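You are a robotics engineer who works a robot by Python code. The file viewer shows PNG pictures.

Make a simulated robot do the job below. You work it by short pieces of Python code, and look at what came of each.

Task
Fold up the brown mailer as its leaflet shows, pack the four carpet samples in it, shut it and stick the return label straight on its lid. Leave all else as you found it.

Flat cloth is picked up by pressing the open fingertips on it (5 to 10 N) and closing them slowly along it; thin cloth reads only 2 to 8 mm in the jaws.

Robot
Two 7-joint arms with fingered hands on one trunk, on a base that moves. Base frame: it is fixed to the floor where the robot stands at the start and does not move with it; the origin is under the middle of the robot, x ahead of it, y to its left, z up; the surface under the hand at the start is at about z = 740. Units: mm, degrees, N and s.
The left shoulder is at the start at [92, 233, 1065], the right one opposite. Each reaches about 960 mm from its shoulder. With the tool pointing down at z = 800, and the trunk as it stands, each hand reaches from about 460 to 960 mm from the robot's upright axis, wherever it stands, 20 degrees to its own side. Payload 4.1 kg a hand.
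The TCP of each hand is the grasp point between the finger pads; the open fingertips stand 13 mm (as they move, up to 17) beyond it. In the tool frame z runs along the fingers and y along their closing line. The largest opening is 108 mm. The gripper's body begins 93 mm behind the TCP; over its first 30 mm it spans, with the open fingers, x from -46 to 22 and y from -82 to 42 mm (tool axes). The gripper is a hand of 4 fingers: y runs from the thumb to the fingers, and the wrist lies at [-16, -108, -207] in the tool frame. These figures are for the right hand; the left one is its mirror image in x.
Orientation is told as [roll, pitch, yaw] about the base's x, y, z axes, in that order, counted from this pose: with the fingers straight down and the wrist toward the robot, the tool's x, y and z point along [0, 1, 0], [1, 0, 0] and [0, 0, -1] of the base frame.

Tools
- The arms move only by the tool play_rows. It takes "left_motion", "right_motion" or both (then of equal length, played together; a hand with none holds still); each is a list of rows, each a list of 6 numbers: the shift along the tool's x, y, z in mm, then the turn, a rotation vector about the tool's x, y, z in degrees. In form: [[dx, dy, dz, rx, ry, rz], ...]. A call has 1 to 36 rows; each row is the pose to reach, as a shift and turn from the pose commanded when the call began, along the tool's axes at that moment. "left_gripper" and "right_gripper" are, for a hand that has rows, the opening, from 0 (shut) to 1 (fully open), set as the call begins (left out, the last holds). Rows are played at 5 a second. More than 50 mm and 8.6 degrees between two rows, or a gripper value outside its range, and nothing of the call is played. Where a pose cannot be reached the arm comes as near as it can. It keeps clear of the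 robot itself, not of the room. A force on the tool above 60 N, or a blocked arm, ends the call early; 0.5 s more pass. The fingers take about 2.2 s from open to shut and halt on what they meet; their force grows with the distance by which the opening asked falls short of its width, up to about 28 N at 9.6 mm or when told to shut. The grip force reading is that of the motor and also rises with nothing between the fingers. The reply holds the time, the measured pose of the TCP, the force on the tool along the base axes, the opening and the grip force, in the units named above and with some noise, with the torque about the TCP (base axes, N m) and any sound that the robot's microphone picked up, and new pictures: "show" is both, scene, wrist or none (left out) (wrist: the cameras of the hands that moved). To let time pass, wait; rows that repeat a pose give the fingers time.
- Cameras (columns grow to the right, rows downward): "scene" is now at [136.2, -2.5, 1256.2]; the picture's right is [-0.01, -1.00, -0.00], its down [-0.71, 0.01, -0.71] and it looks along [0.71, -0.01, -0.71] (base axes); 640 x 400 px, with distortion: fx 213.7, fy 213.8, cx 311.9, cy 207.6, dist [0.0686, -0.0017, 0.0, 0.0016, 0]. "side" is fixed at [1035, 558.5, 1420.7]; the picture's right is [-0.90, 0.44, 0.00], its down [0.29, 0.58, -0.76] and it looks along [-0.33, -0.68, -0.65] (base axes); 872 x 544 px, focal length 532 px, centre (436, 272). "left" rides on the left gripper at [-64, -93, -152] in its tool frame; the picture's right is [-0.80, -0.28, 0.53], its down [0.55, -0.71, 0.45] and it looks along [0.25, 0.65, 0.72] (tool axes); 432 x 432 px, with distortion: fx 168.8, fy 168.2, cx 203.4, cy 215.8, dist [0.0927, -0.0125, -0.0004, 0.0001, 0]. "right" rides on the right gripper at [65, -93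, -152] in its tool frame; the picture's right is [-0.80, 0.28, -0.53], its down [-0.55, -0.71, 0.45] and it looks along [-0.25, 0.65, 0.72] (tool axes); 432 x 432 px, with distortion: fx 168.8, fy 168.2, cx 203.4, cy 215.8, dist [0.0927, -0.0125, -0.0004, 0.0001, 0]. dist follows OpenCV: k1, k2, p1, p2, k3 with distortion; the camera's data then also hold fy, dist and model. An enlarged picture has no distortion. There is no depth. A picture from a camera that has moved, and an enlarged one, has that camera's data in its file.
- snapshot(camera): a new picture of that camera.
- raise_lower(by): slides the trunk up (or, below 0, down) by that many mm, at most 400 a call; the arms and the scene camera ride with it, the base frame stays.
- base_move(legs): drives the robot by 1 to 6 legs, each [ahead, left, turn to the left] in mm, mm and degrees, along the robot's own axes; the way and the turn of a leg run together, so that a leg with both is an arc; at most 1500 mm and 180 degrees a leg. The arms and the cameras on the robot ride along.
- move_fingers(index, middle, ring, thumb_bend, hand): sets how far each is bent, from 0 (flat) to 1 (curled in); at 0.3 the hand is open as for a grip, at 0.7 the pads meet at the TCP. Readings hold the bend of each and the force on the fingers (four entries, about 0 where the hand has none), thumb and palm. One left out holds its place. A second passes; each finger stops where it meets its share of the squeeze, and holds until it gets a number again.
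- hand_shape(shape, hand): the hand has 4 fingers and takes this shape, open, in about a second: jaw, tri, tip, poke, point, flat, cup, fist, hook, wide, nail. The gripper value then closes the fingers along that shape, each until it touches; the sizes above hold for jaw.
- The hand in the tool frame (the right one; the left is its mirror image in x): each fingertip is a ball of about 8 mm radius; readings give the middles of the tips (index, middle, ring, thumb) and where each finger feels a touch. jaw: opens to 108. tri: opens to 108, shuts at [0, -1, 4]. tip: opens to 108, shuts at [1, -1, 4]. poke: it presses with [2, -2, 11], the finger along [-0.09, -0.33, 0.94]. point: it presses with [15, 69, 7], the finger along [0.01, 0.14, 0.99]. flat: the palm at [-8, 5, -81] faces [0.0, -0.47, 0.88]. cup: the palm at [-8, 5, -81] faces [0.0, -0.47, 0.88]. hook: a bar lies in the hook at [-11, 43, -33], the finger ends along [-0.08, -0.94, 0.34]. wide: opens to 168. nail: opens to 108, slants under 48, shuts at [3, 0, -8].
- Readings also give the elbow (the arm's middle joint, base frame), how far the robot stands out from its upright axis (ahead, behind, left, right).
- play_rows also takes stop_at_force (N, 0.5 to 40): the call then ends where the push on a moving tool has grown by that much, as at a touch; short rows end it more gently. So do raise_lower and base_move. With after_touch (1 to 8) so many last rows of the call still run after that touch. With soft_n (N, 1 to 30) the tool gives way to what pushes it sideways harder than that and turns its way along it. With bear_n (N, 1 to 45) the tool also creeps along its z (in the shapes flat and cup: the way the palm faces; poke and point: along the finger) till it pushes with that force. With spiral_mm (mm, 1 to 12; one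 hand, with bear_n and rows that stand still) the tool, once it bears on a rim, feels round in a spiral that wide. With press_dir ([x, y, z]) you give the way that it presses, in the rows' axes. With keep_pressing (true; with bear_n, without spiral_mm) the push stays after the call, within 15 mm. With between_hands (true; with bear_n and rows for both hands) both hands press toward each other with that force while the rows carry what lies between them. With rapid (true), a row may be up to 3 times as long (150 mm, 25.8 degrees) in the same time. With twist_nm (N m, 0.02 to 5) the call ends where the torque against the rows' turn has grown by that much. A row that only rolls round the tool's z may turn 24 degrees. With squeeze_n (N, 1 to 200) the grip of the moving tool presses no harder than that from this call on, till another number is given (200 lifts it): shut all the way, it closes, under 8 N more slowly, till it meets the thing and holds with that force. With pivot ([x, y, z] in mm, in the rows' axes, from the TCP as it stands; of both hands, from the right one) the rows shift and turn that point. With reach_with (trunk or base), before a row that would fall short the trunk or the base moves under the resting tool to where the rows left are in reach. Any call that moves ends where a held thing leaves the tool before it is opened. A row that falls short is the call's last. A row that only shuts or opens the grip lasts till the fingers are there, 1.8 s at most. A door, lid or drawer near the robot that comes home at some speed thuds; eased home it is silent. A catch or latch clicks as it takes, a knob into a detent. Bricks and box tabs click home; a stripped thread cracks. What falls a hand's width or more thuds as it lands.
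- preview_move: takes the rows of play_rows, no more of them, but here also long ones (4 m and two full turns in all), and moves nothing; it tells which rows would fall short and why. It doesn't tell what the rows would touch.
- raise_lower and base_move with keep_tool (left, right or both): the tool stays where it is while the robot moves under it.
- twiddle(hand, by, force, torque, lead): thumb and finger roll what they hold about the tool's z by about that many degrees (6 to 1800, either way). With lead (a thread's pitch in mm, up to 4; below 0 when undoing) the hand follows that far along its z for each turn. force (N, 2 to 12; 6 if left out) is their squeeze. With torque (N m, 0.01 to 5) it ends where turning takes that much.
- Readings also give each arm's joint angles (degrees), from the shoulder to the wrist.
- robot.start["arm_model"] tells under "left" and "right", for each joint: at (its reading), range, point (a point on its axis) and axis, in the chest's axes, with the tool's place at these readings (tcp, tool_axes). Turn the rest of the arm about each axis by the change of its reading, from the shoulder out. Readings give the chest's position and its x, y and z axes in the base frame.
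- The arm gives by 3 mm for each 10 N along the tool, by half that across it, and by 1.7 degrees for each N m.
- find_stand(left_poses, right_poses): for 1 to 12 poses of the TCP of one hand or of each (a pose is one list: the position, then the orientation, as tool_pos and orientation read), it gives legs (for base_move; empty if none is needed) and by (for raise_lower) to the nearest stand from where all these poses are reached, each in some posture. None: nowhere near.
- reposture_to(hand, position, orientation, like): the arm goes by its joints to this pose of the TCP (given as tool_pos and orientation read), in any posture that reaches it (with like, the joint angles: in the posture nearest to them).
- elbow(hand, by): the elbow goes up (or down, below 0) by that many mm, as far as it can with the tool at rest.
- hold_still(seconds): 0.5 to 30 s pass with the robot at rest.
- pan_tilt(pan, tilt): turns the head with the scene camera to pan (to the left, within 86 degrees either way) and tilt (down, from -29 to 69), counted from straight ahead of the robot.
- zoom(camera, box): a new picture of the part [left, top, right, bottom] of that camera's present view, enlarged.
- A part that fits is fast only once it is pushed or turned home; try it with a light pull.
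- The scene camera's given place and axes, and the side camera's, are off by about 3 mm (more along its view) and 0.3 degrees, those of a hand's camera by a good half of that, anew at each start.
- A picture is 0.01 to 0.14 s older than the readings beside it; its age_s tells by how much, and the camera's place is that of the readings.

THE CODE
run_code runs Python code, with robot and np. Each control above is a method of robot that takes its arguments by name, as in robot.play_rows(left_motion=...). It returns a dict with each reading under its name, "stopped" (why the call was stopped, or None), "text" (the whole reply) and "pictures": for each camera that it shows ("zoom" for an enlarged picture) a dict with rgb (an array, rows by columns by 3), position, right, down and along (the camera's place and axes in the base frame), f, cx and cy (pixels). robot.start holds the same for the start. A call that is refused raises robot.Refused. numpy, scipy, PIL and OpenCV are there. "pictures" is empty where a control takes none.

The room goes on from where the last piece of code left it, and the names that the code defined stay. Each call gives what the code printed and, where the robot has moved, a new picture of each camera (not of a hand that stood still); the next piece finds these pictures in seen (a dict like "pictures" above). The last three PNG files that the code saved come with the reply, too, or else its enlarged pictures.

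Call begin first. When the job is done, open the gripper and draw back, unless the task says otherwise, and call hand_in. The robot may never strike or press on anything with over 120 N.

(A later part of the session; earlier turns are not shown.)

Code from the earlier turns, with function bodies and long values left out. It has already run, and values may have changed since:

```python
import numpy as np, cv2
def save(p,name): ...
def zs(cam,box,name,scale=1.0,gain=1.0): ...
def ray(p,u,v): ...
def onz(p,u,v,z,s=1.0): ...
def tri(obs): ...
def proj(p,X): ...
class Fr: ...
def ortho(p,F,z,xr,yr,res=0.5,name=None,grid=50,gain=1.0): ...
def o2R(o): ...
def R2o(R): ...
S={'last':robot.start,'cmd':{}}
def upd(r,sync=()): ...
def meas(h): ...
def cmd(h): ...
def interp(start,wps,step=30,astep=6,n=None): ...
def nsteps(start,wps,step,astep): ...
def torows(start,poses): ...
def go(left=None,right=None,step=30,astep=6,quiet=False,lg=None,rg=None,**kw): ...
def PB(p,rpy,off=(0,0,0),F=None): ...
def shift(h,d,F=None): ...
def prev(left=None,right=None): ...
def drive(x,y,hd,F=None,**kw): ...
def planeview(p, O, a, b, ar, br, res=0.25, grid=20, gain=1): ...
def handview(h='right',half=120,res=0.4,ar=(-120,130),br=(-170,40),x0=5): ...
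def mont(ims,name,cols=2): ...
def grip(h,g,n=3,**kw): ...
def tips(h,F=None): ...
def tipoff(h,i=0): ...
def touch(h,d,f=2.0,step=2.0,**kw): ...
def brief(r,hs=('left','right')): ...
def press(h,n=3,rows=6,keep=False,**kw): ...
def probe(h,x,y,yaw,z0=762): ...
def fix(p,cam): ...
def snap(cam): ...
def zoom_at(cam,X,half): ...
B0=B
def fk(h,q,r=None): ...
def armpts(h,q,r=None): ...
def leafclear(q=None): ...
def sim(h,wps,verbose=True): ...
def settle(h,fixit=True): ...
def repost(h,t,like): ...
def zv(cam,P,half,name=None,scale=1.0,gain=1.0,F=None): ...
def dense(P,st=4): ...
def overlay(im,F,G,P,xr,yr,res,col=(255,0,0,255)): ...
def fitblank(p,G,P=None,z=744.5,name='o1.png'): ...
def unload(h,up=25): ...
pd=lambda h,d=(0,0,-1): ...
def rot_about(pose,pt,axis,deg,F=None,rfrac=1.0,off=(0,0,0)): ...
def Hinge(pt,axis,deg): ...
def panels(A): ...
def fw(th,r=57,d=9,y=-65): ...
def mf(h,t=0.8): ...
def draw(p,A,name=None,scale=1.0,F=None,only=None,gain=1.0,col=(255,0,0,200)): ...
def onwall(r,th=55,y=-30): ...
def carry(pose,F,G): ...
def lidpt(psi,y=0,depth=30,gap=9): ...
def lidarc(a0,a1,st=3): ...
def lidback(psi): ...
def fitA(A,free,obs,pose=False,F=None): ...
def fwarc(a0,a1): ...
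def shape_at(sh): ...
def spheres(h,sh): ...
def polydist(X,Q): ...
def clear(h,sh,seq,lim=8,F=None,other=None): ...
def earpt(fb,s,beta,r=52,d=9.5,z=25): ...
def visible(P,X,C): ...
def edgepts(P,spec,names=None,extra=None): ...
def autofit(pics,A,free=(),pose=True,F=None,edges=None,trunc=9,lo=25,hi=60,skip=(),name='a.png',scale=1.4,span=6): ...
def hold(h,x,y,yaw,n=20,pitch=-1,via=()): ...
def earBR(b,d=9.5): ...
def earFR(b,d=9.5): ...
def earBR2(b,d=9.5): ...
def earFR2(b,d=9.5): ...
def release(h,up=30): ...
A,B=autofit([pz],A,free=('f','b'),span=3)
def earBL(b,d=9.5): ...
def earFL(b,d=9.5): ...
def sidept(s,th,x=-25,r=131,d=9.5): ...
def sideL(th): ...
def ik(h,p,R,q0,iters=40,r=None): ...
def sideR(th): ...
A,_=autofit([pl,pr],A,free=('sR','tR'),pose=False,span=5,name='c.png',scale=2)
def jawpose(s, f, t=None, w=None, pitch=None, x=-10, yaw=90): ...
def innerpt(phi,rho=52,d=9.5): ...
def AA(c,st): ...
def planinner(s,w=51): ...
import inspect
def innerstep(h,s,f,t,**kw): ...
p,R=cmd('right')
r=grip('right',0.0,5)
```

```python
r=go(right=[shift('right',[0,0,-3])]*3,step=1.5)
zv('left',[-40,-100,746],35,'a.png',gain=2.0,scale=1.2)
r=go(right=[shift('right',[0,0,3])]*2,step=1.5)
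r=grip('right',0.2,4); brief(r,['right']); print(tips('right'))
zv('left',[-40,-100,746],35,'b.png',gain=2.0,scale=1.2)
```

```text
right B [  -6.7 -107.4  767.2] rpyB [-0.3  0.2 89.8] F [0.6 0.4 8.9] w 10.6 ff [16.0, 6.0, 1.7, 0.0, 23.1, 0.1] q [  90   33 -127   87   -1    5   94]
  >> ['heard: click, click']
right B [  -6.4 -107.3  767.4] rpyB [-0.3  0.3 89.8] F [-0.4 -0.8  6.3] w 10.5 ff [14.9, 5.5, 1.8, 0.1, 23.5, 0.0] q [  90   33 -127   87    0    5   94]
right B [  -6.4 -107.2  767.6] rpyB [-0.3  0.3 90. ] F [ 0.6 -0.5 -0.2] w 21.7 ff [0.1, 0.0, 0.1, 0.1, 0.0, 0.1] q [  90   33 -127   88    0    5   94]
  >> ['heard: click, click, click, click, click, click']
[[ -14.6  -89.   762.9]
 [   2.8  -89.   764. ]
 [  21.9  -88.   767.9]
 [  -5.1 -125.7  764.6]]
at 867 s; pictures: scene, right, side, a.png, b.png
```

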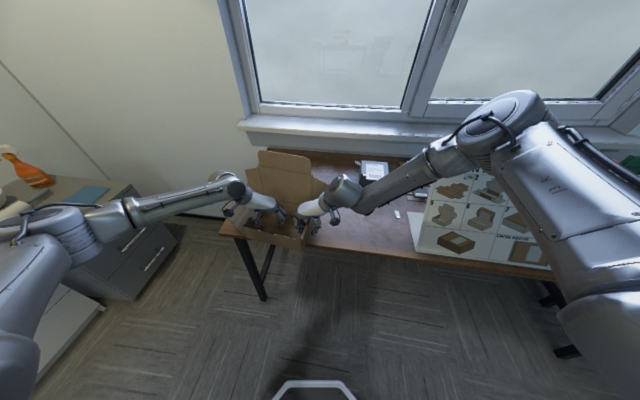

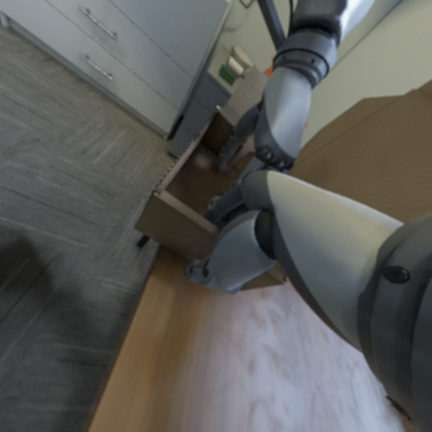

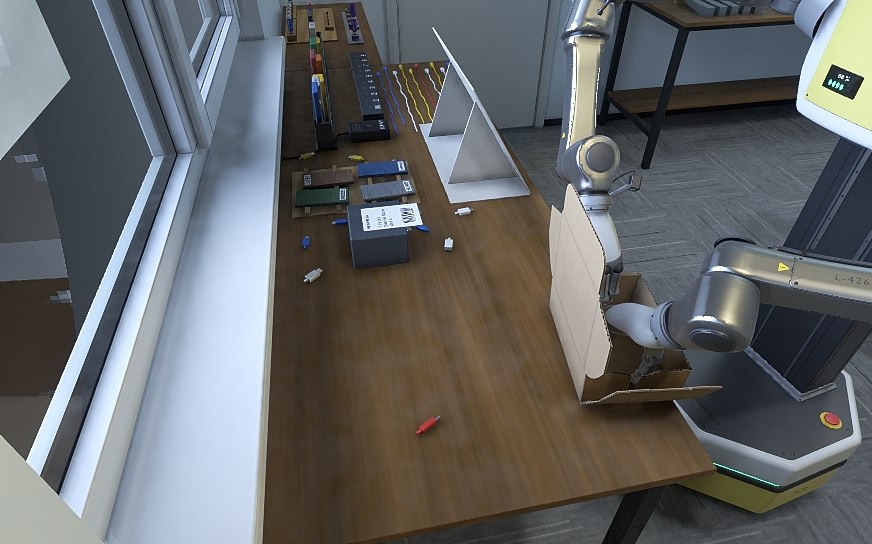

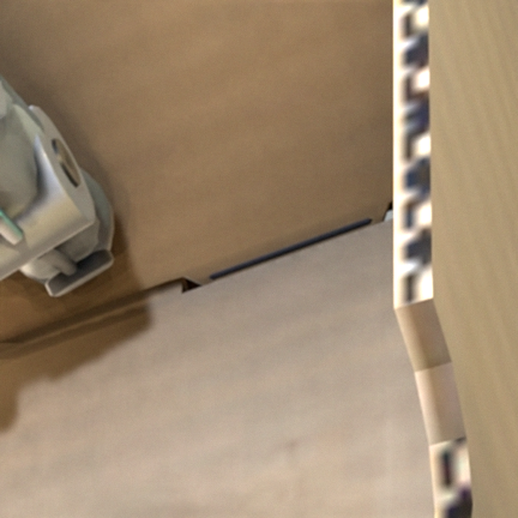

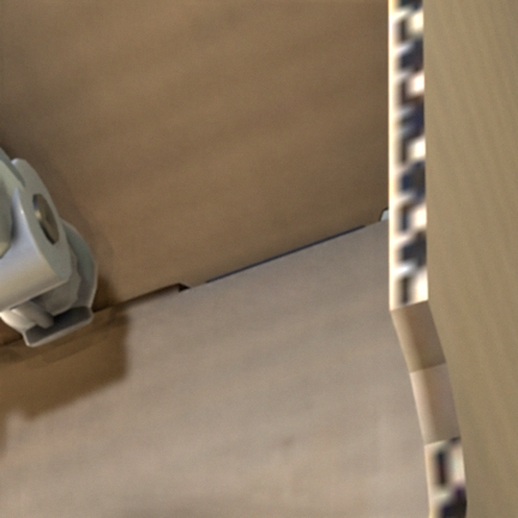

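```python
r=go(right=[shift('right',[0,0,90])],step=10,rg=0.3)
release('left',30)
r=go(left=[PB([-10,43,860],[0,-1,-62]),PB([-30,130,930],[0,-5,-70])],right=[shift('right',[-5,-10,20]),shift('right',[-10,-30,60])],step=15)
A.update(sR=90,tR=90,iR=90)
ps=[snap(c) for c in ('left','right')]+[zv('side',[0,0,800],220),zv('scene',[0,0,800],220)]
A2,Fn=autofit(ps,A,free=('f','b','lid','sL','tL','sR'),pose=True,name='a.png')
print(A2,B0.l(Fn.w([0,0,0])),B.l(Fn.w([0,0,0])),R2o(B.R.T@Fn.R@o2R([0,0,0])))
```

```text
right B [  -7.  -107.7  855.7] rpyB [-0.3  0.3 90. ] F [-0.3  0.2  0.6] w 31.8 ff [0.0, 0.1, 0.0, 0.0, 0.0, 0.0] q [ 102   37 -130   94    2    8   98]
left B [-30.8 129.8 928.7] rpyB [  0.2  -4.9 -69.8] F [-0.3 -0.  -0.4] w 54.1 ff [0.0, 0.0, 0.0, 0.1, 0.0, 0.1] q [ 60  63 -51  92 115 -67 -52]
right B [ -20.8 -136.3  916. ] rpyB [-0.3  0.3 90. ] F [ 0.2 -0.  -0.8] w 31.8 ff [0.0, 0.0, 0.0, 0.0, 0.0, 0.0] q [ 110   43 -132  103    2    9  100]
{'f': 86.9, 'b': 84.4, 'lid': 4.4, 'sL': 54.7, 'tL': 7.3, 'sR': 91.5} B0 [-117.1   39.4] -1.7 cost 0.37
{'f': np.float64(86.93323583474502), 'b': np.float64(84.42683217935455), 'eBR': 94, 'eFR': 93, 'eBL': np.float64(90.22418189531001), 'eFL': np.float64(90.61509297846113), 'sL': np.float64(54.747652124804404), 'tL': np.float64(7.257289403719477), 'iL': 3, 'sR': np.float64(91.51605486959194), 'tR': 90, 'iR': 90, 'lid': np.float64(4.436012964264853)} [-117.1   39.4    0. ] [-0.9 -2.4  0. ] [ 0.   0.  -0.7]
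at 878 s; pictures: scene, right, left, side, a.png
```

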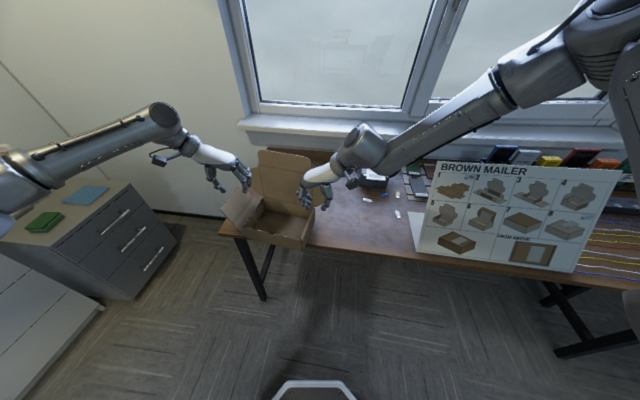

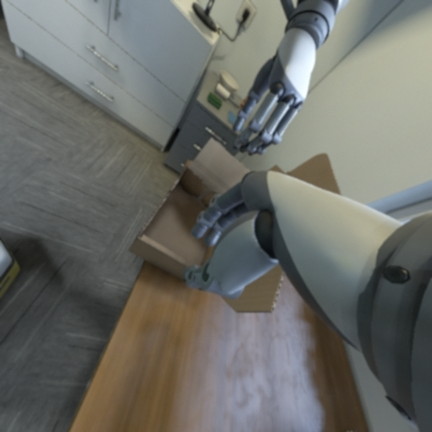

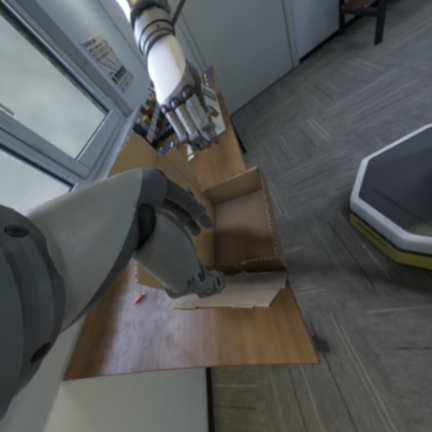

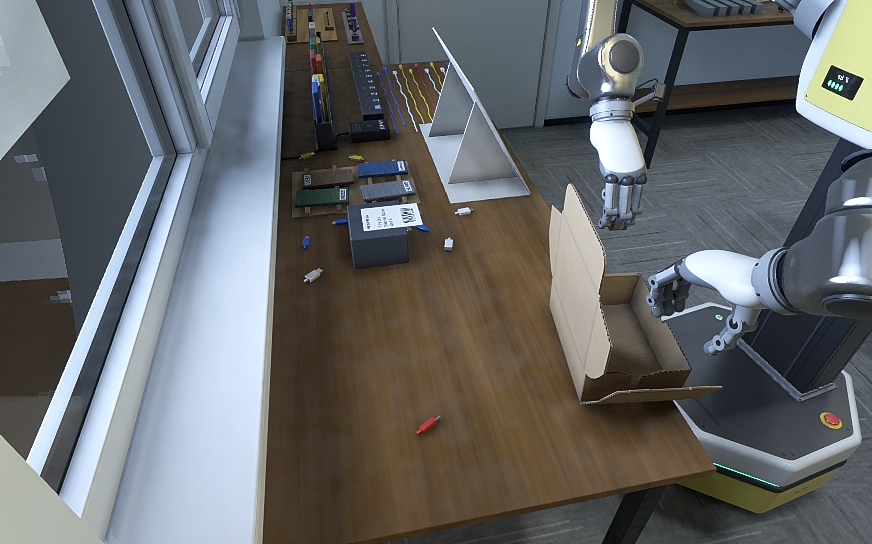

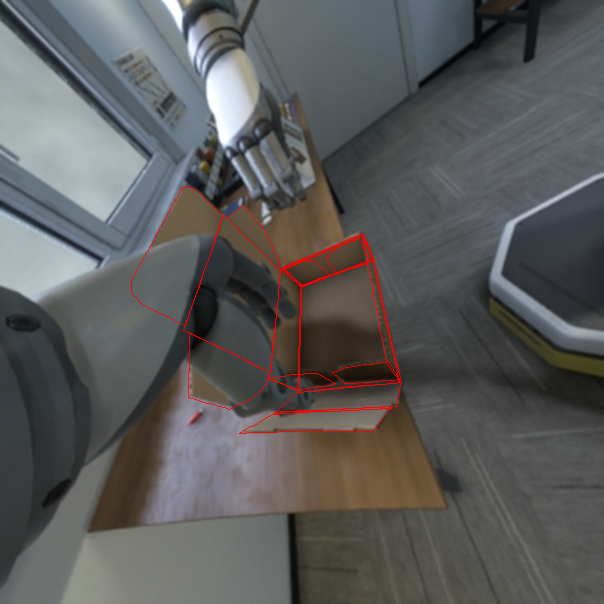

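```python
B=Fn; A=A2
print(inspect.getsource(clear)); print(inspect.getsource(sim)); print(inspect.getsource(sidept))
seq=planinner(1)
hp=PB([-10,-43,757.5],[0,-1,62])
print(sim('right',[PB([-10,-43,850],[0,-1,62]),hp]))
p0=seq[0][0]; pre=(p0[0]+B.R@np.array([0,25,0]),p0[1]); pre2=(pre[0]+np.array([0,0,100]),p0[1])
print(sim('left',[pre2,pre]+[p for p,_ in seq]))
zv('side',[0,110,790],110,'a.png'); zv('right',[0,110,790],100,'b.png',gain=1.3)
```

```text
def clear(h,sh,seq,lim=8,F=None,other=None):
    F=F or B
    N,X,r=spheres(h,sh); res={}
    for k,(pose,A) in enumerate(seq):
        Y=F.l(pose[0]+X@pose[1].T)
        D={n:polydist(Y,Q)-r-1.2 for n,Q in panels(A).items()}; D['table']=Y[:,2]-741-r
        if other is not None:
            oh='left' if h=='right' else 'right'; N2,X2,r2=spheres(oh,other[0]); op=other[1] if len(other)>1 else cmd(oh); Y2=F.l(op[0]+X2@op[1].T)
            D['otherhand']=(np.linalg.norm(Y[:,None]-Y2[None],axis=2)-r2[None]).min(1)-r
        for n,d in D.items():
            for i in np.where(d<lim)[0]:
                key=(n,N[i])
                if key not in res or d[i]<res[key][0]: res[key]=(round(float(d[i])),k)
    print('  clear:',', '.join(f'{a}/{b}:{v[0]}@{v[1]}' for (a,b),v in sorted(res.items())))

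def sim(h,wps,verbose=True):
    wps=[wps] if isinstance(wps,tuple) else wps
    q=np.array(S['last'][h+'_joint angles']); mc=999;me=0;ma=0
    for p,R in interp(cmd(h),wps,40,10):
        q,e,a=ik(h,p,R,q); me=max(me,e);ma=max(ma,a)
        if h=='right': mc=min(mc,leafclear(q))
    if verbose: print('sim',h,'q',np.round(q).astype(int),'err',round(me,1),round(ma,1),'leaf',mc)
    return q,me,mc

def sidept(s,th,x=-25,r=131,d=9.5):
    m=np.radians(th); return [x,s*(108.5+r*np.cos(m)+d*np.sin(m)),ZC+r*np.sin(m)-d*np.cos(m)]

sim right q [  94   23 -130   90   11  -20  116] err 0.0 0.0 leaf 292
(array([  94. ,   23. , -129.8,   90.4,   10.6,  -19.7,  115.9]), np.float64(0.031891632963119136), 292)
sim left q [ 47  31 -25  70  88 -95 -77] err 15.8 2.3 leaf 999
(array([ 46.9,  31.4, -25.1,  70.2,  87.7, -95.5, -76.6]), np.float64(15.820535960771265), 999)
at 878 s; pictures: a.png, b.png
```

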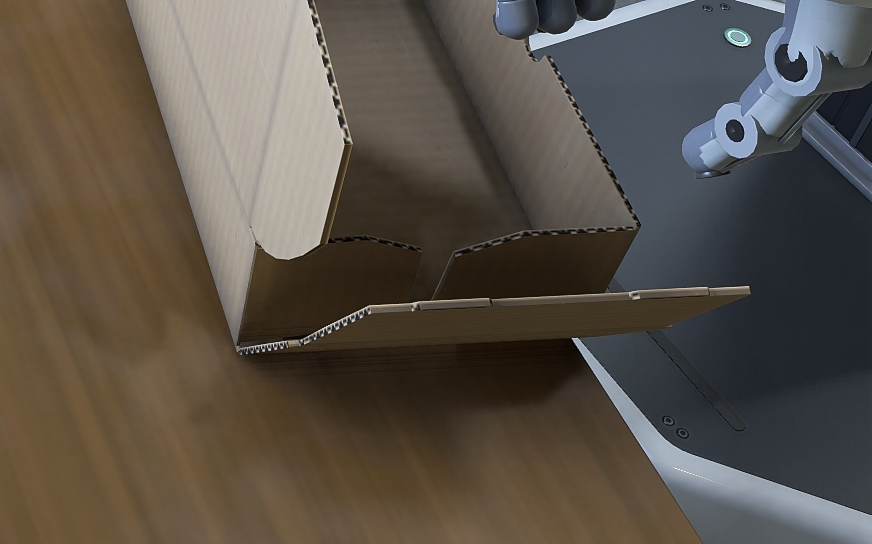

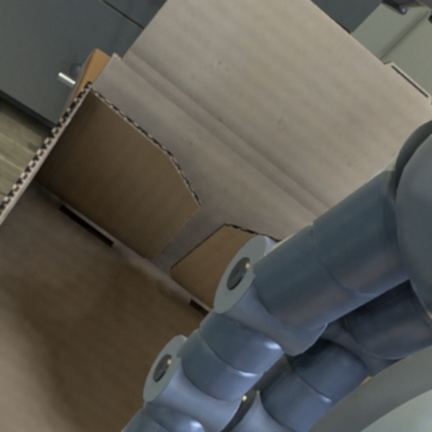

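```python
q=np.array(S['last']['left_joint angles'])
for k,p in enumerate([pre2,pre]+[p for p,_ in seq]):
    q,e,a=ik('left',p[0],p[1],q); print(k,np.round(q).astype(int),round(e,1),round(a,1))
print([ (j['range']) for j in robot.start['arm_model']['left']['joints']] if 'joints' in robot.start['arm_model']['left'] else robot.start['arm_model']['left'].keys())
prev(left=[pre2,pre]+[p for p,_ in seq])
```

```text
0 [  76   37  -31   15   97 -112 -108] 6.5 0.4
1 [  70   33  -25   12   89 -106 -116] 17.4 1.9
2 [  68   32  -24   16   90 -106 -112] 8.9 0.6
3 [  69   32  -24   17   90 -107 -110] 0.5 0.0
4 [  75   27   37    4   25 -108 -118] 0.0 0.1
5 [  80   19  112   17  -53 -111 -125] 0.1 0.0
6 [  84   16  121   25  -63 -111 -129] 0.1 0.0
7 [  86   11  121   33  -64 -112 -132] 0.1 0.0
8 [  88    8  121   37  -65 -113 -133] 0.5 0.0
9 [  89    6  122   41  -65 -113 -134] 0.4 0.0
10 [  89    4  122   43  -65 -112 -135] 0.3 0.0
11 [  88    5  124   41  -63 -112 -134] 0.5 0.0
12 [  86    6  125   38  -62 -112 -133] 0.0 0.0
13 [  84    7  126   35  -61 -112 -132] 0.5 0.0
14 [  84    5  125   38  -62 -110 -134] 0.0 0.0
15 [  85    2  123   40  -63 -108 -135] 0.0 0.0
16 [  85    0  122   43  -64 -105 -136] 0.0 0.0
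17 [  86   -2  121   45  -65 -103 -137] 0.0 0.0
dict_keys(['at', 'range', 'point', 'axis', 'slides', 'tcp', 'tool_axes'])
at 878 s; pictures: scene, side
```

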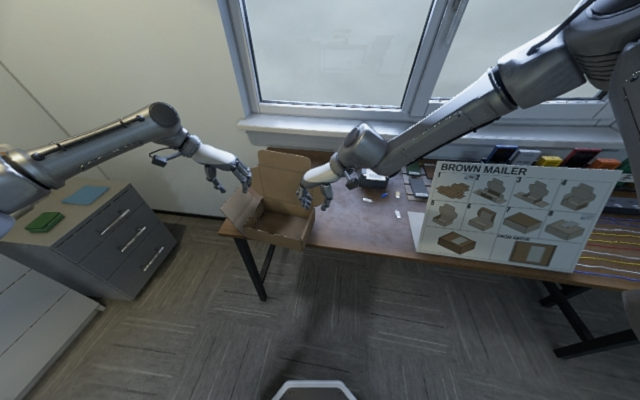

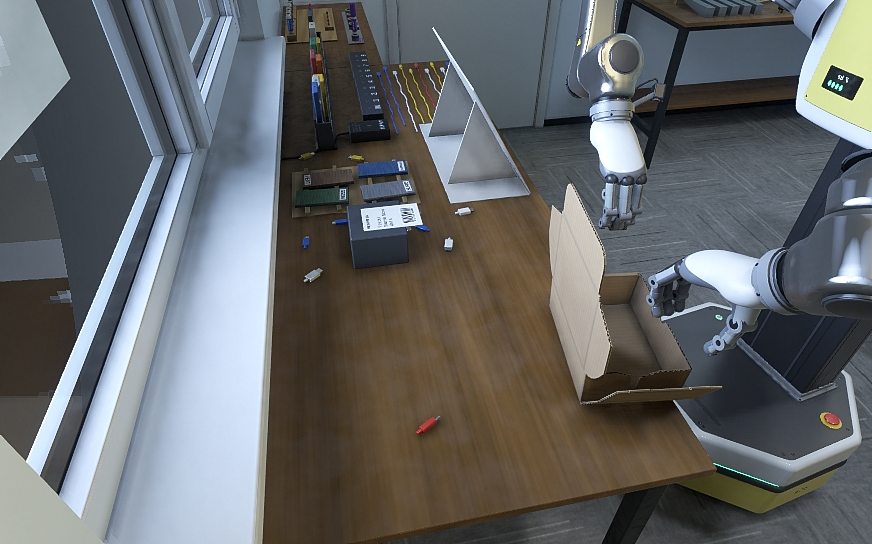

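```python
r=robot.base_move(legs=[[80,0,0]],keep_tool='both'); upd(r,('left','right')); brief(r); print(r['stopped'],r['robot x, y, heading'])
q=np.array(S['last']['left_joint angles'])
for k,p in enumerate([pre2,pre]+[p for p,_ in seq][::3]):
    q,e,a=ik('left',p[0],p[1],q); print(k,np.round(q).astype(int),round(e,1),round(a,1))
print(prev(left=[pre2,pre]+[p for p,_ in seq]))
print(sim('right',[PB([-10,-43,850],[0,-1,62]),hp]))
def AL(s,phi):
    a=dict(A); a.update(sL=s,tL=min(phi,90),iL=max(phi-90,3)); return a
clear('left',('jaw',0.47),[(p,AL(*a)) for p,a in seq],other=(('jaw',0.5),hp))
clear('right',('jaw',0.5),[(hp,AL(*a)) for p,a in seq])
```

```text
left B [-30.5 132.  930. ] rpyB [  0.3  -4.9 -69.1] F [0.3 0.6 0.4] w 54.1 ff [0.0, 0.0, 0.0, 0.0, 0.0, 0.0] q [ 54  73 -50 111 115 -60 -46]
right B [ -16.1 -133.9  917.7] rpyB [-0.3  0.3 90.7] F [-0.5  0.2 -0.2] w 31.8 ff [0.0, 0.0, 0.0, 0.0, 0.0, 0.0] q [ 112   46 -134  119    0   -3  102]
None [-58.1, 92.1, -5.6]
0 [ 59  61 -46  67 127 -95 -88] 0.0 0.0
1 [ 54  55 -48  60 123 -92 -96] 0.5 0.0
2 [ 53  56 -49  66 123 -88 -93] 0.0 0.0
3 [ 53  58 -48  77 124 -84 -85] 0.1 0.0
4 [ 53  59 -49  87 124 -78 -77] 0.0 0.0
5 [ 51  56 -50  89 124 -74 -76] 0.0 0.0
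6 [ 49  54 -50  87 123 -73 -79] 0.0 0.0
7 [ 51  54 -57  93 111 -68 -71] 0.1 0.0
every row is in reach
left fingertips at the last pose, as now bent (base frame): [[519.0, 208.0, 783.0], [535.0, 200.0, 783.0], [552.0, 193.0, 787.0], [556.0, 267.0, 778.0]]
sim right q [  93   25 -129  105    7  -33  118] err 0.0 0.0 leaf 263
(array([  93.4,   24.5, -129. ,  104.7,    7. ,  -33.2,  118.4]), np.float64(0.025341731182306492), 263)
  clear: eFL/t3:7@14, iL/i1:4@1, iL/i2:-4@6, iL/i3:-6@6, iL/m1:-2@0, iL/m2:-8@5, iL/m3:-8@5, iL/r1:5@0, iL/r2:-5@1, iL/r3:-7@6, sL/t3:4@11, tL/t3:6@11
  clear: base/i3:1@15, base/m3:0@0, base/r3:5@15, base/t3:1@15, eFR/t1:5@0, iR/t1:4@15, iR/t2:7@15, sR/t1:8@15, tR/t1:3@15, tR/t2:6@15, table/i3:5@0, table/m3:5@0, table/t3:5@0
at 880 s; pictures: scene, side
```

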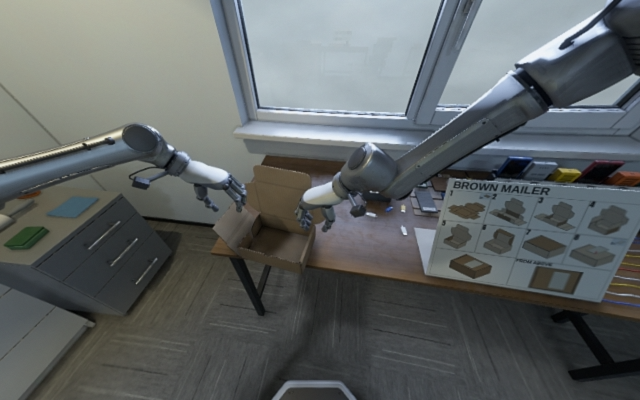

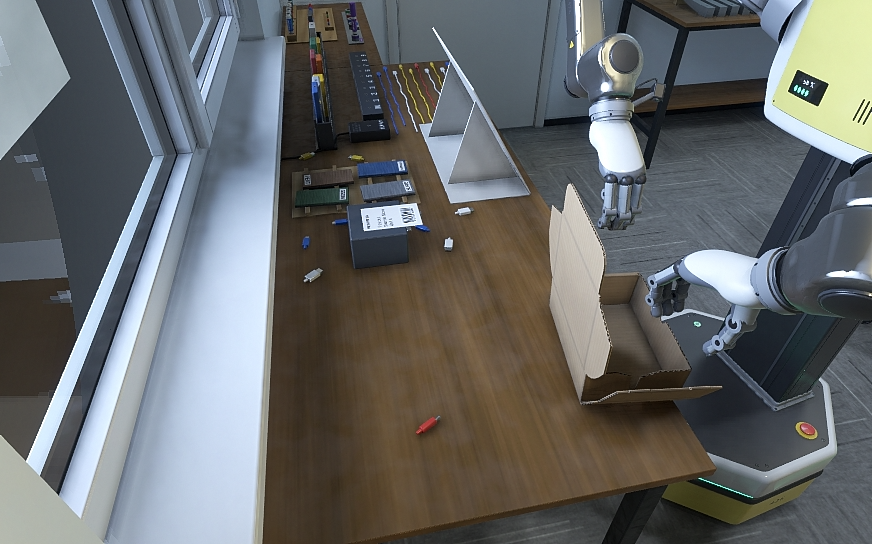

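```python
hp=PB([-10,-39,757.5],[0,-1,62])
clear('left',('jaw',0.47),[(p,AL(*a)) for p,a in seq[8:]],other=(('jaw',0.5),hp),lim=12)
go(left=[pre2],lg=51/108,quiet=True)
grip('right',0.5,2)
hold('right',-10,-39,62)
go(left=[pre],step=15); settle('left')
r=go(left=[seq[0][0]],step=8); print(tips('left'))
zv('side',[0,150,820],130,'a.png'); zv('right',[0,110,790],110,'b.png',gain=1.3)
```

```text
clear: eFL/t3:7@6, iL/i3:2@5, iL/m2:8@0, iL/m3:2@6, iL/r3:6@6, iL/t3:12@3, sL/t3:4@3, tL/t3:6@3
sim right q [  97   25 -129  107    9  -33  119] err 0.0 0.0 leaf 282
right B [-10.7 -38.3 756.6] rpyB [-0.2 -0.2 61.8] F [ 0.7 -0.3 18.8] w 54.5 ff [1.5, 0.0, 0.0, 0.1, 18.0, 0.1] q [  94   23 -129  104    9  -33  118]
left B [ -8.2 255.1 820.3] rpyB [  0.1 -12.  -90.1] F [0.4 0.2 0.5] w 51.6 ff [0.0, 0.0, 0.0, 0.0, 0.1, 0.0] q [ 54  55 -47  61 122 -92 -96]
left B [-12.2 233.  817.9] rpyB [  0.  -12.  -90.1] F [0.5 0.2 0.1] w 51.6 ff [0.0, 0.1, 0.1, 0.0, 0.1, 0.0] q [ 52  56 -48  67 123 -88 -93]
[[-20.3 199.1 820.4]
 [ -3.8 200.2 822.1]
 [ 14.4 199.6 824.7]
 [ -8.6 264.6 808. ]]
at 897 s; pictures: scene, right, left, side, a.png, b.png
```

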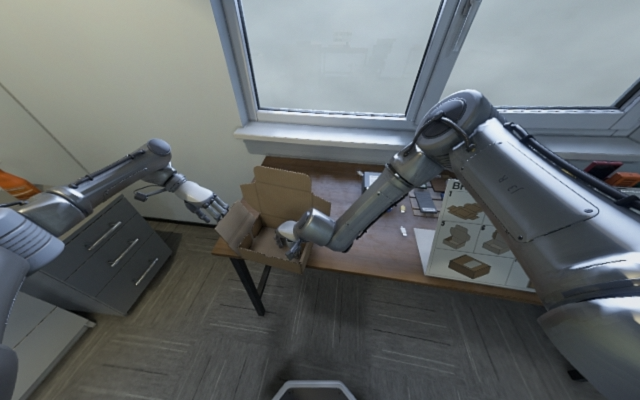

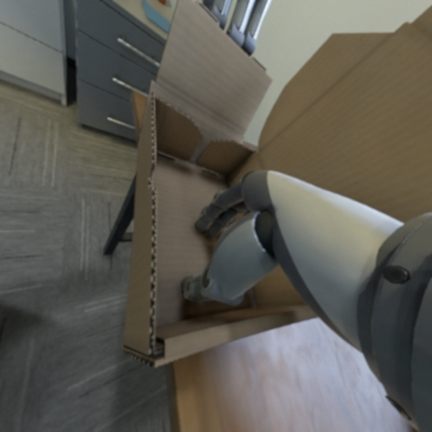

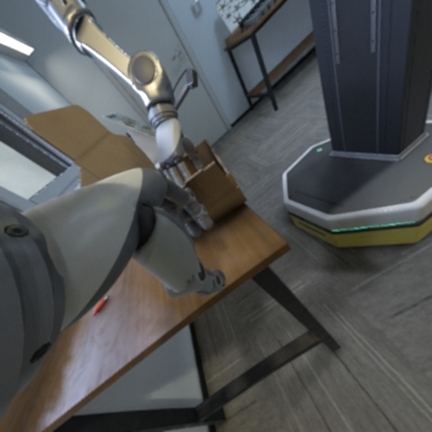

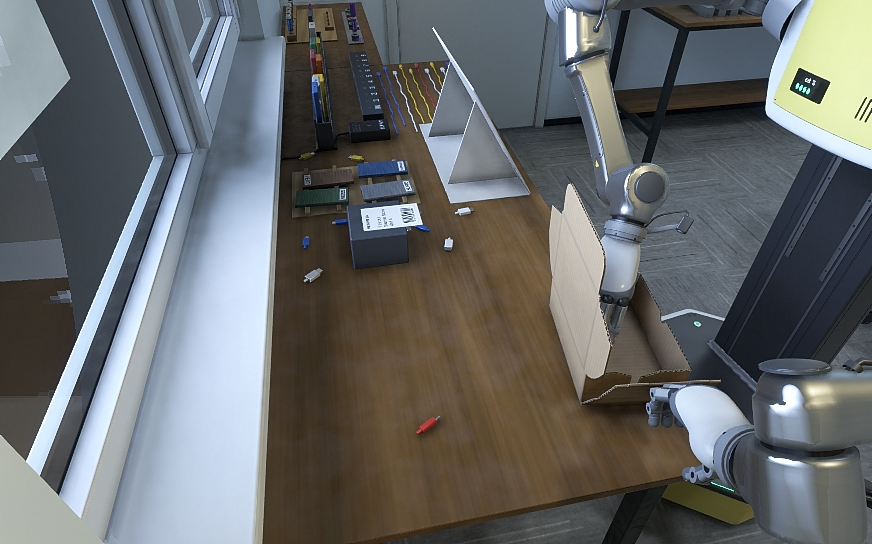

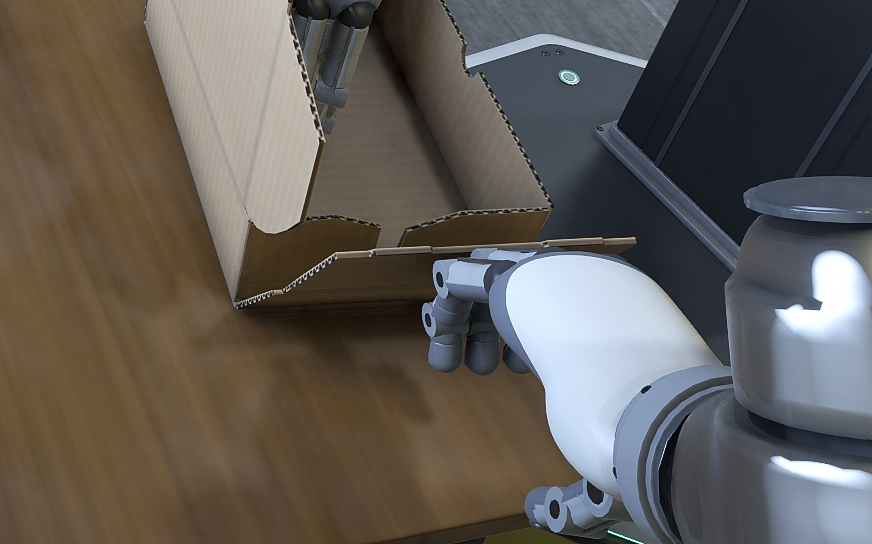

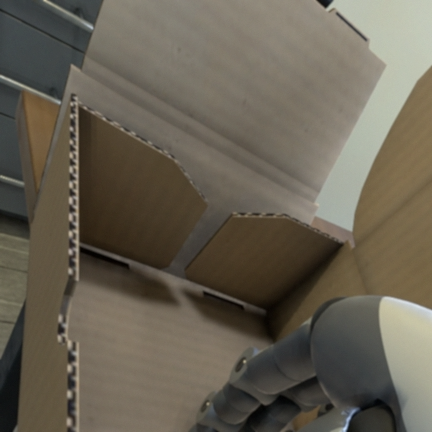

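```python
r=go(left=[p for p,_ in seq[1:6]],step=6); brief(r,['right'])
r=go(left=[p for p,_ in seq[6:9]],step=5); brief(r,['right']); print(tips('left'))
zv('side',[0,110,820],130,'a.png'); zv('right',[0,100,790],110,'b.png',gain=1.3)
```

```text
left B [-11.5 152.5 856.4] rpyB [  0.1 -12.  -90.1] F [-1.1  0.6  1.2] w 51.6 ff [0.0, 0.5, 0.0, 0.0, 0.1, 0.0] q [ 52  59 -48  86 124 -80 -79]
right B [-10.8 -38.3 756.3] rpyB [-0.2 -0.6 62. ] F [-0.3 -2.6 19. ] w 54.8 ff [3.9, 0.7, 0.0, 0.1, 14.3, 0.0] q [  94   24 -129  104    8  -34  118]
left B [-11.9 110.5 854.3] rpyB [  0.1 -12.  -90.1] F [-0.1  1.3  1.8] w 51.2 ff [0.6, 1.6, 0.1, 0.0, 0.1, 0.0] q [ 51  58 -49  92 121 -75 -74]
right B [-10.8 -38.4 756.6] rpyB [-0.2 -0.2 61.8] F [-0.3 -2.2 21. ] w 53.7 ff [1.5, 0.3, 0.0, 0.1, 18.6, 0.0] q [  94   23 -129  104    9  -33  118]
[[-20.8  78.  856.4]
 [ -2.   77.3 857.5]
 [ 14.7  77.1 861.1]
 [ -8.2 143.1 843.9]]
at 903 s; pictures: scene, left, side, a.png, b.png
```

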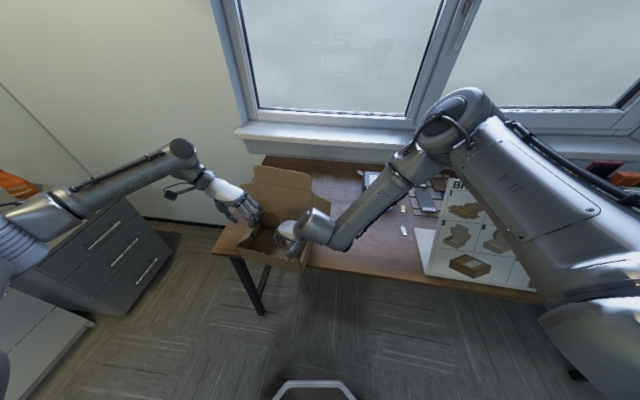

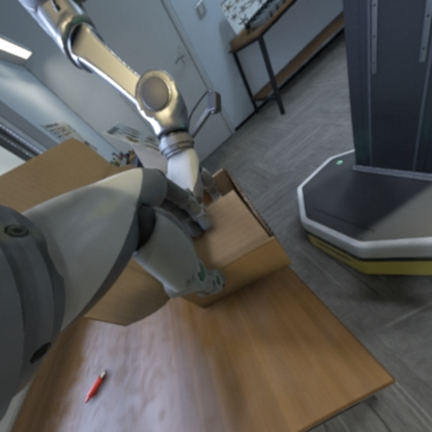

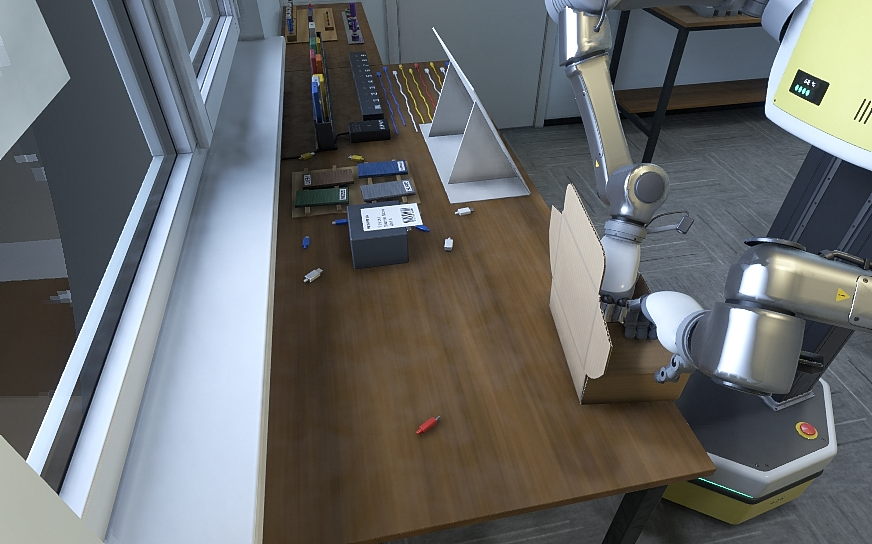

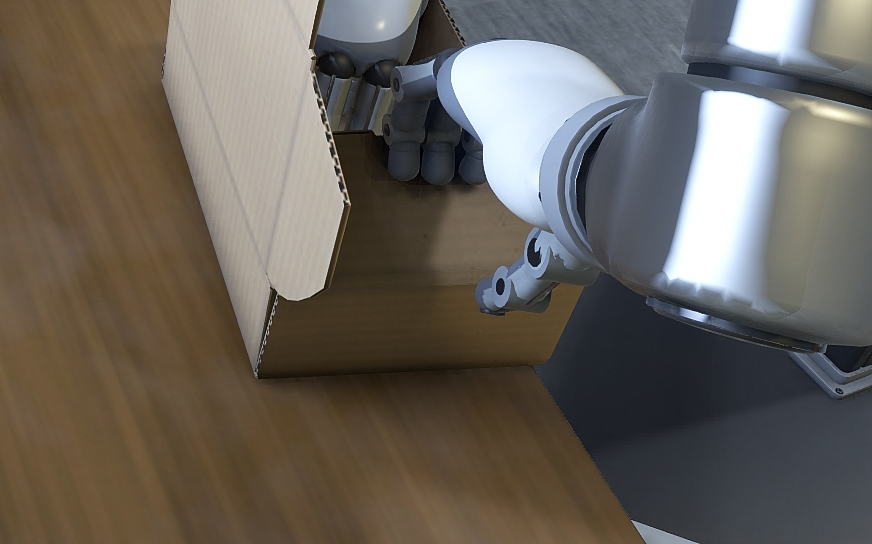

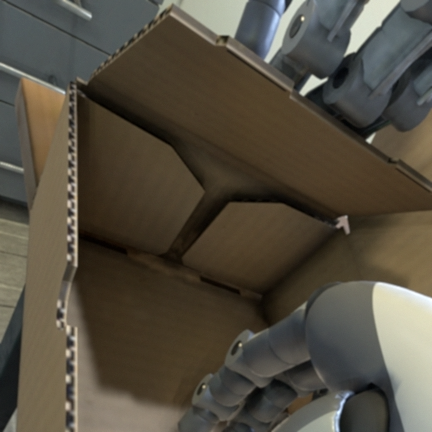

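```python
r=go(left=[p for p,_ in seq[9:12]],step=5); print(tips('left'))
zv('right',[0,100,790],110,'a.png',gain=1.3)
r=go(left=[p for p,_ in seq[12:]],step=5); brief(r,['right']); print(tips('left'))
zv('right',[0,80,780],100,'b.png',gain=1.5);zv('left',[0,100,790],110,'c.png',gain=1.3)
```

```text
left B [-12.6  89.9 815.4] rpyB [ -0.2 -19.9 -90. ] F [-0.4  0.9  1.9] w 51.1 ff [0.1, 1.7, 0.0, 0.0, 0.0, 0.0] q [ 47  54 -48  85 126 -75 -81]
[[-21.5  57.7 821.9]
 [ -2.6  57.5 823.1]
 [ 14.1  57.8 826.6]
 [ -9.  120.8 800.6]]
left B [-11.2  86.9 784.7] rpyB [ -0.2  -5.1 -90.2] F [ 0.4 -1.   2. ] w 51.0 ff [0.2, 1.8, 0.0, 0.0, 0.0, 0.1] q [ 51  54 -56  94 111 -68 -71]
right B [-10.8 -38.4 756.6] rpyB [-0.2 -0.3 62. ] F [ 0.2 -2.4 20.8] w 54.3 ff [0.1, 0.1, 0.1, 0.0, 20.3, 0.1] q [  94   23 -129  104    9  -33  118]
[[-20.2  54.1 782.7]
 [ -1.3  53.6 783.8]
 [ 15.4  52.9 787.3]
 [ -7.4 120.6 778.3]]
at 907 s; pictures: scene, left, side, a.png, b.png, c.png
```

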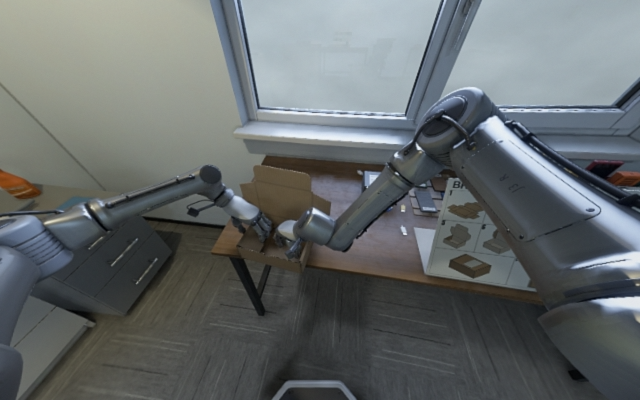

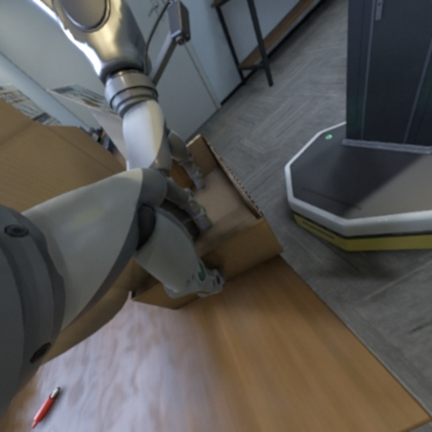

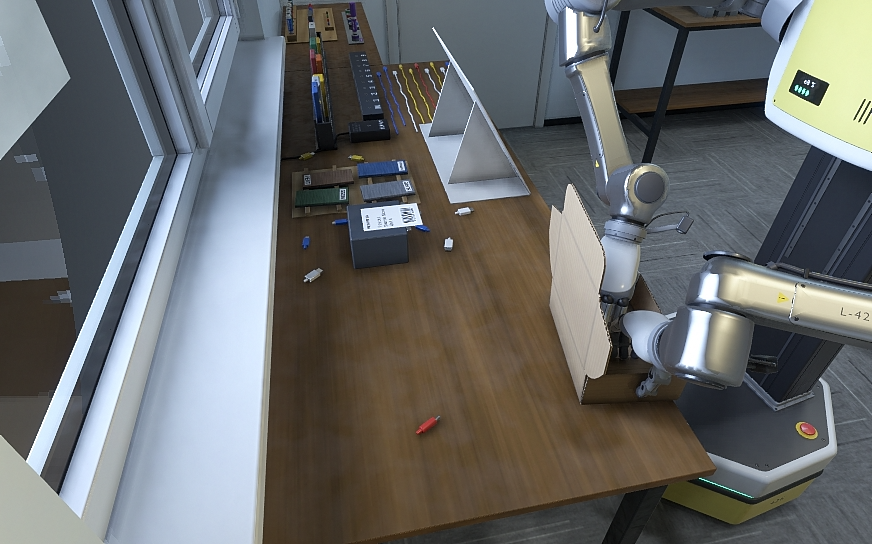

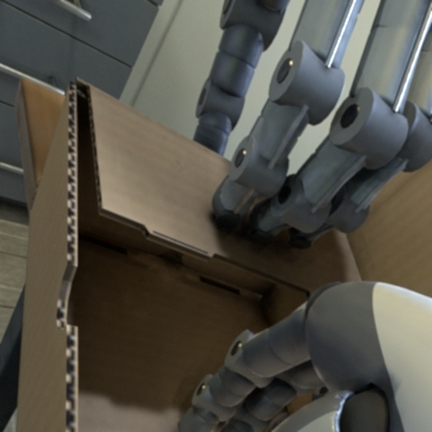

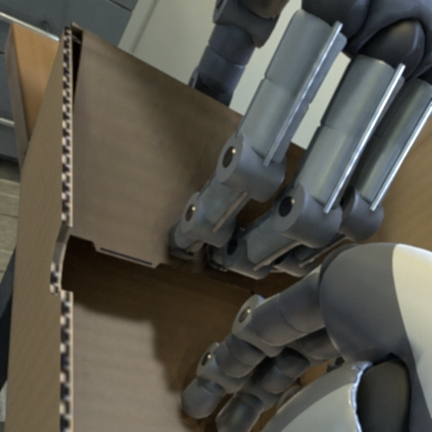

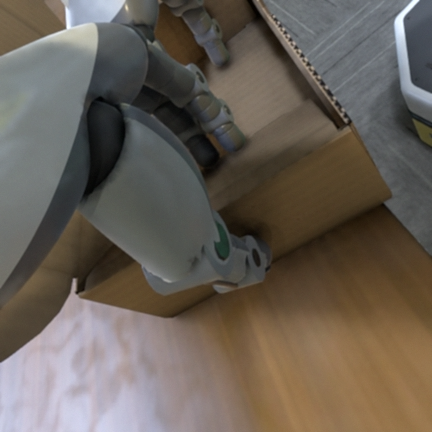

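```python
r=grip('left',51/108,1,squeeze_n=200)
for f,t in (((57,36),(119,34)),((64,29),(119,29)),((73,25),(119,25)),((80,24),(119.5,24))):
    r=innerstep('left',1,f,t)
brief(r,['right'])
zv('right',[-20,90,765],70,'b.png',gain=1.8,scale=1.5);zv('left',[-70,103,805],40,'c.png',gain=1.3)
```

```text
left B [-11.   89.6 783.2] rpyB [  0.1  -1.8 -90. ] F [-0.4 -0.1  1.5] w 45.6 ff [1.3, 0.8, 0.4, 0.0, 2.6, 0.0] q [ 52  54 -58  96 108 -68 -68]
[[-1.8, 58.0, 780.2], [-9.7, 117.8, 779.3]]
left B [-13.   93.5 776.8] rpyB [  0.    0.1 -90.1] F [-0.6  0.7  1.9] w 37.6 ff [1.2, 0.3, 0.6, 0.1, 2.5, 0.1] q [ 52  54 -59  96 106 -68 -67]
[[-2.9, 68.4, 773.5], [-11.6, 118.6, 773.4]]
left B [-11.4  99.6 773.8] rpyB [ -0.    0.2 -90.1] F [0.1 3.4 4.8] w 28.7 ff [1.7, 0.4, 0.1, 0.0, 5.0, 0.1] q [ 52  54 -59  95 106 -68 -68]
[[-1.6, 79.8, 770.8], [-11.5, 117.5, 771.7]]
left B [-11.2 101.5 771.9] rpyB [  0.    0.  -90.2] F [ 0.8 -1.2  1.8] w 24.9 ff [6.0, 2.4, 1.0, 0.0, 8.5, 0.0] q [ 51  54 -58  94 106 -68 -69]
[[-1.9, 82.5, 769.4], [-10.9, 119.0, 770.0]]
right B [-10.9 -38.1 756.9] rpyB [-0.2  0.  61.9] F [ 1.5 -1.1 22. ] w 53.3 ff [0.1, 0.9, 0.1, 0.0, 21.0, 0.0] q [  94   23 -129  104    9  -33  118]
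at 912 s; pictures: scene, left, side, b.png, c.png
```

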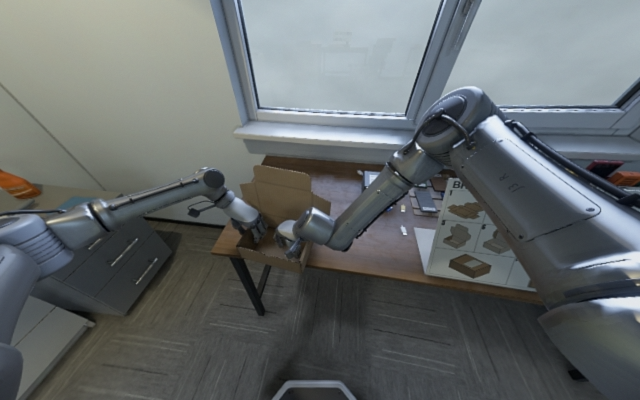

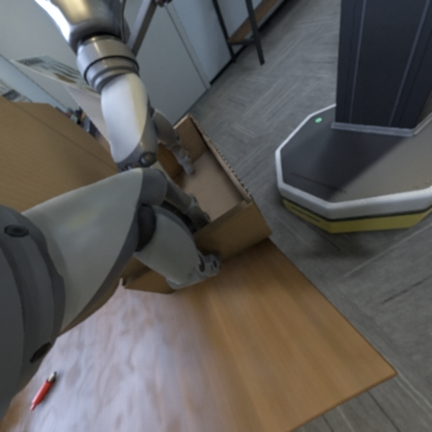

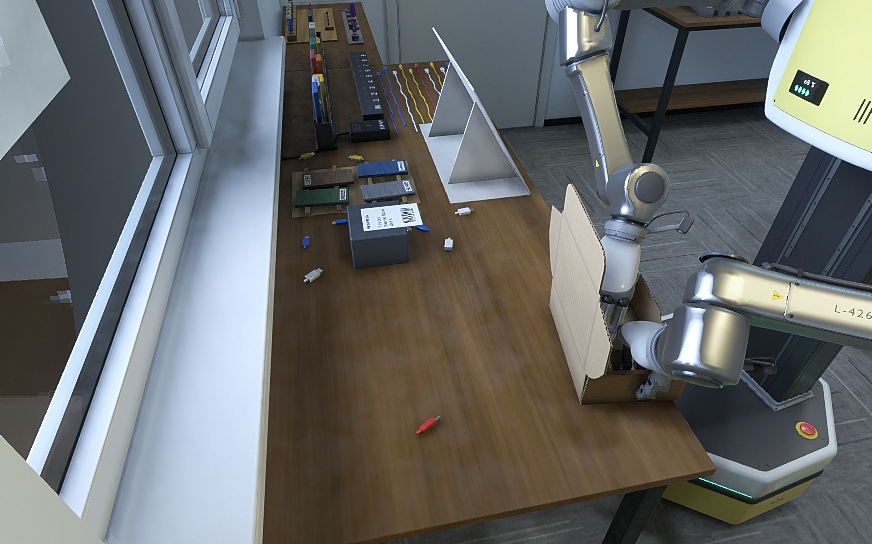

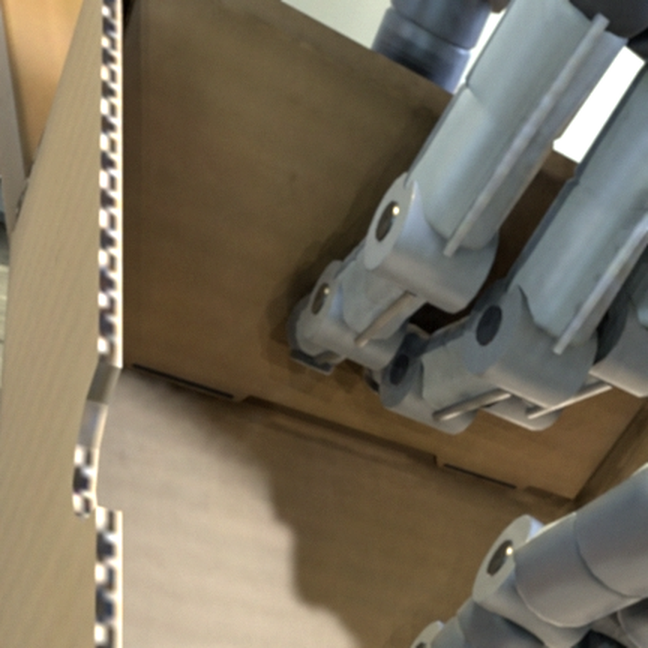

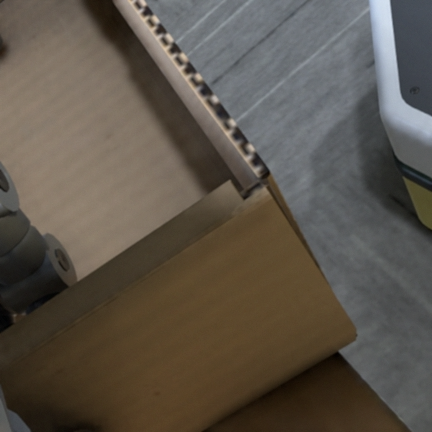

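```python
r=go(left=[shift('left',[0,3,0])]*3,step=1.5,lg=0.14); print(tips('left'))
r=go(left=[shift('left',[0,2.5,0])]*4,step=1.5,lg=0.0); print(tips('left'))
zv('right',[-20,95,755],60,'b.png',gain=2.2,scale=1.5)
```

```text
left B [-10.8 102.7 772.1] rpyB [ -0.1  -0.1 -90.1] F [ 1.1 -3.1  3.6] w 21.8 ff [11.4, 5.5, 2.5, 0.1, 16.5, 0.0] q [ 51  54 -58  94 106 -68 -69]
[[-20.   86.  767.4]
 [ -0.9  84.2 769.5]
 [ 16.5  85.9 772.6]
 [-10.6 119.1 769.8]]
left B [-11.6 105.5 773.1] rpyB [ -0.1  -0.1 -90.1] F [ 2.6 -3.   1.9] w 16.1 ff [12.3, 6.2, 1.8, 0.1, 17.7, 0.0] q [ 51  54 -58  94 107 -68 -69]
[[-19.1  92.6 770. ]
 [ -1.4  91.5 770.4]
 [ 15.1  91.4 773.2]
 [-13.  117.1 772.8]]
at 915 s; pictures: scene, left, side, b.png
```

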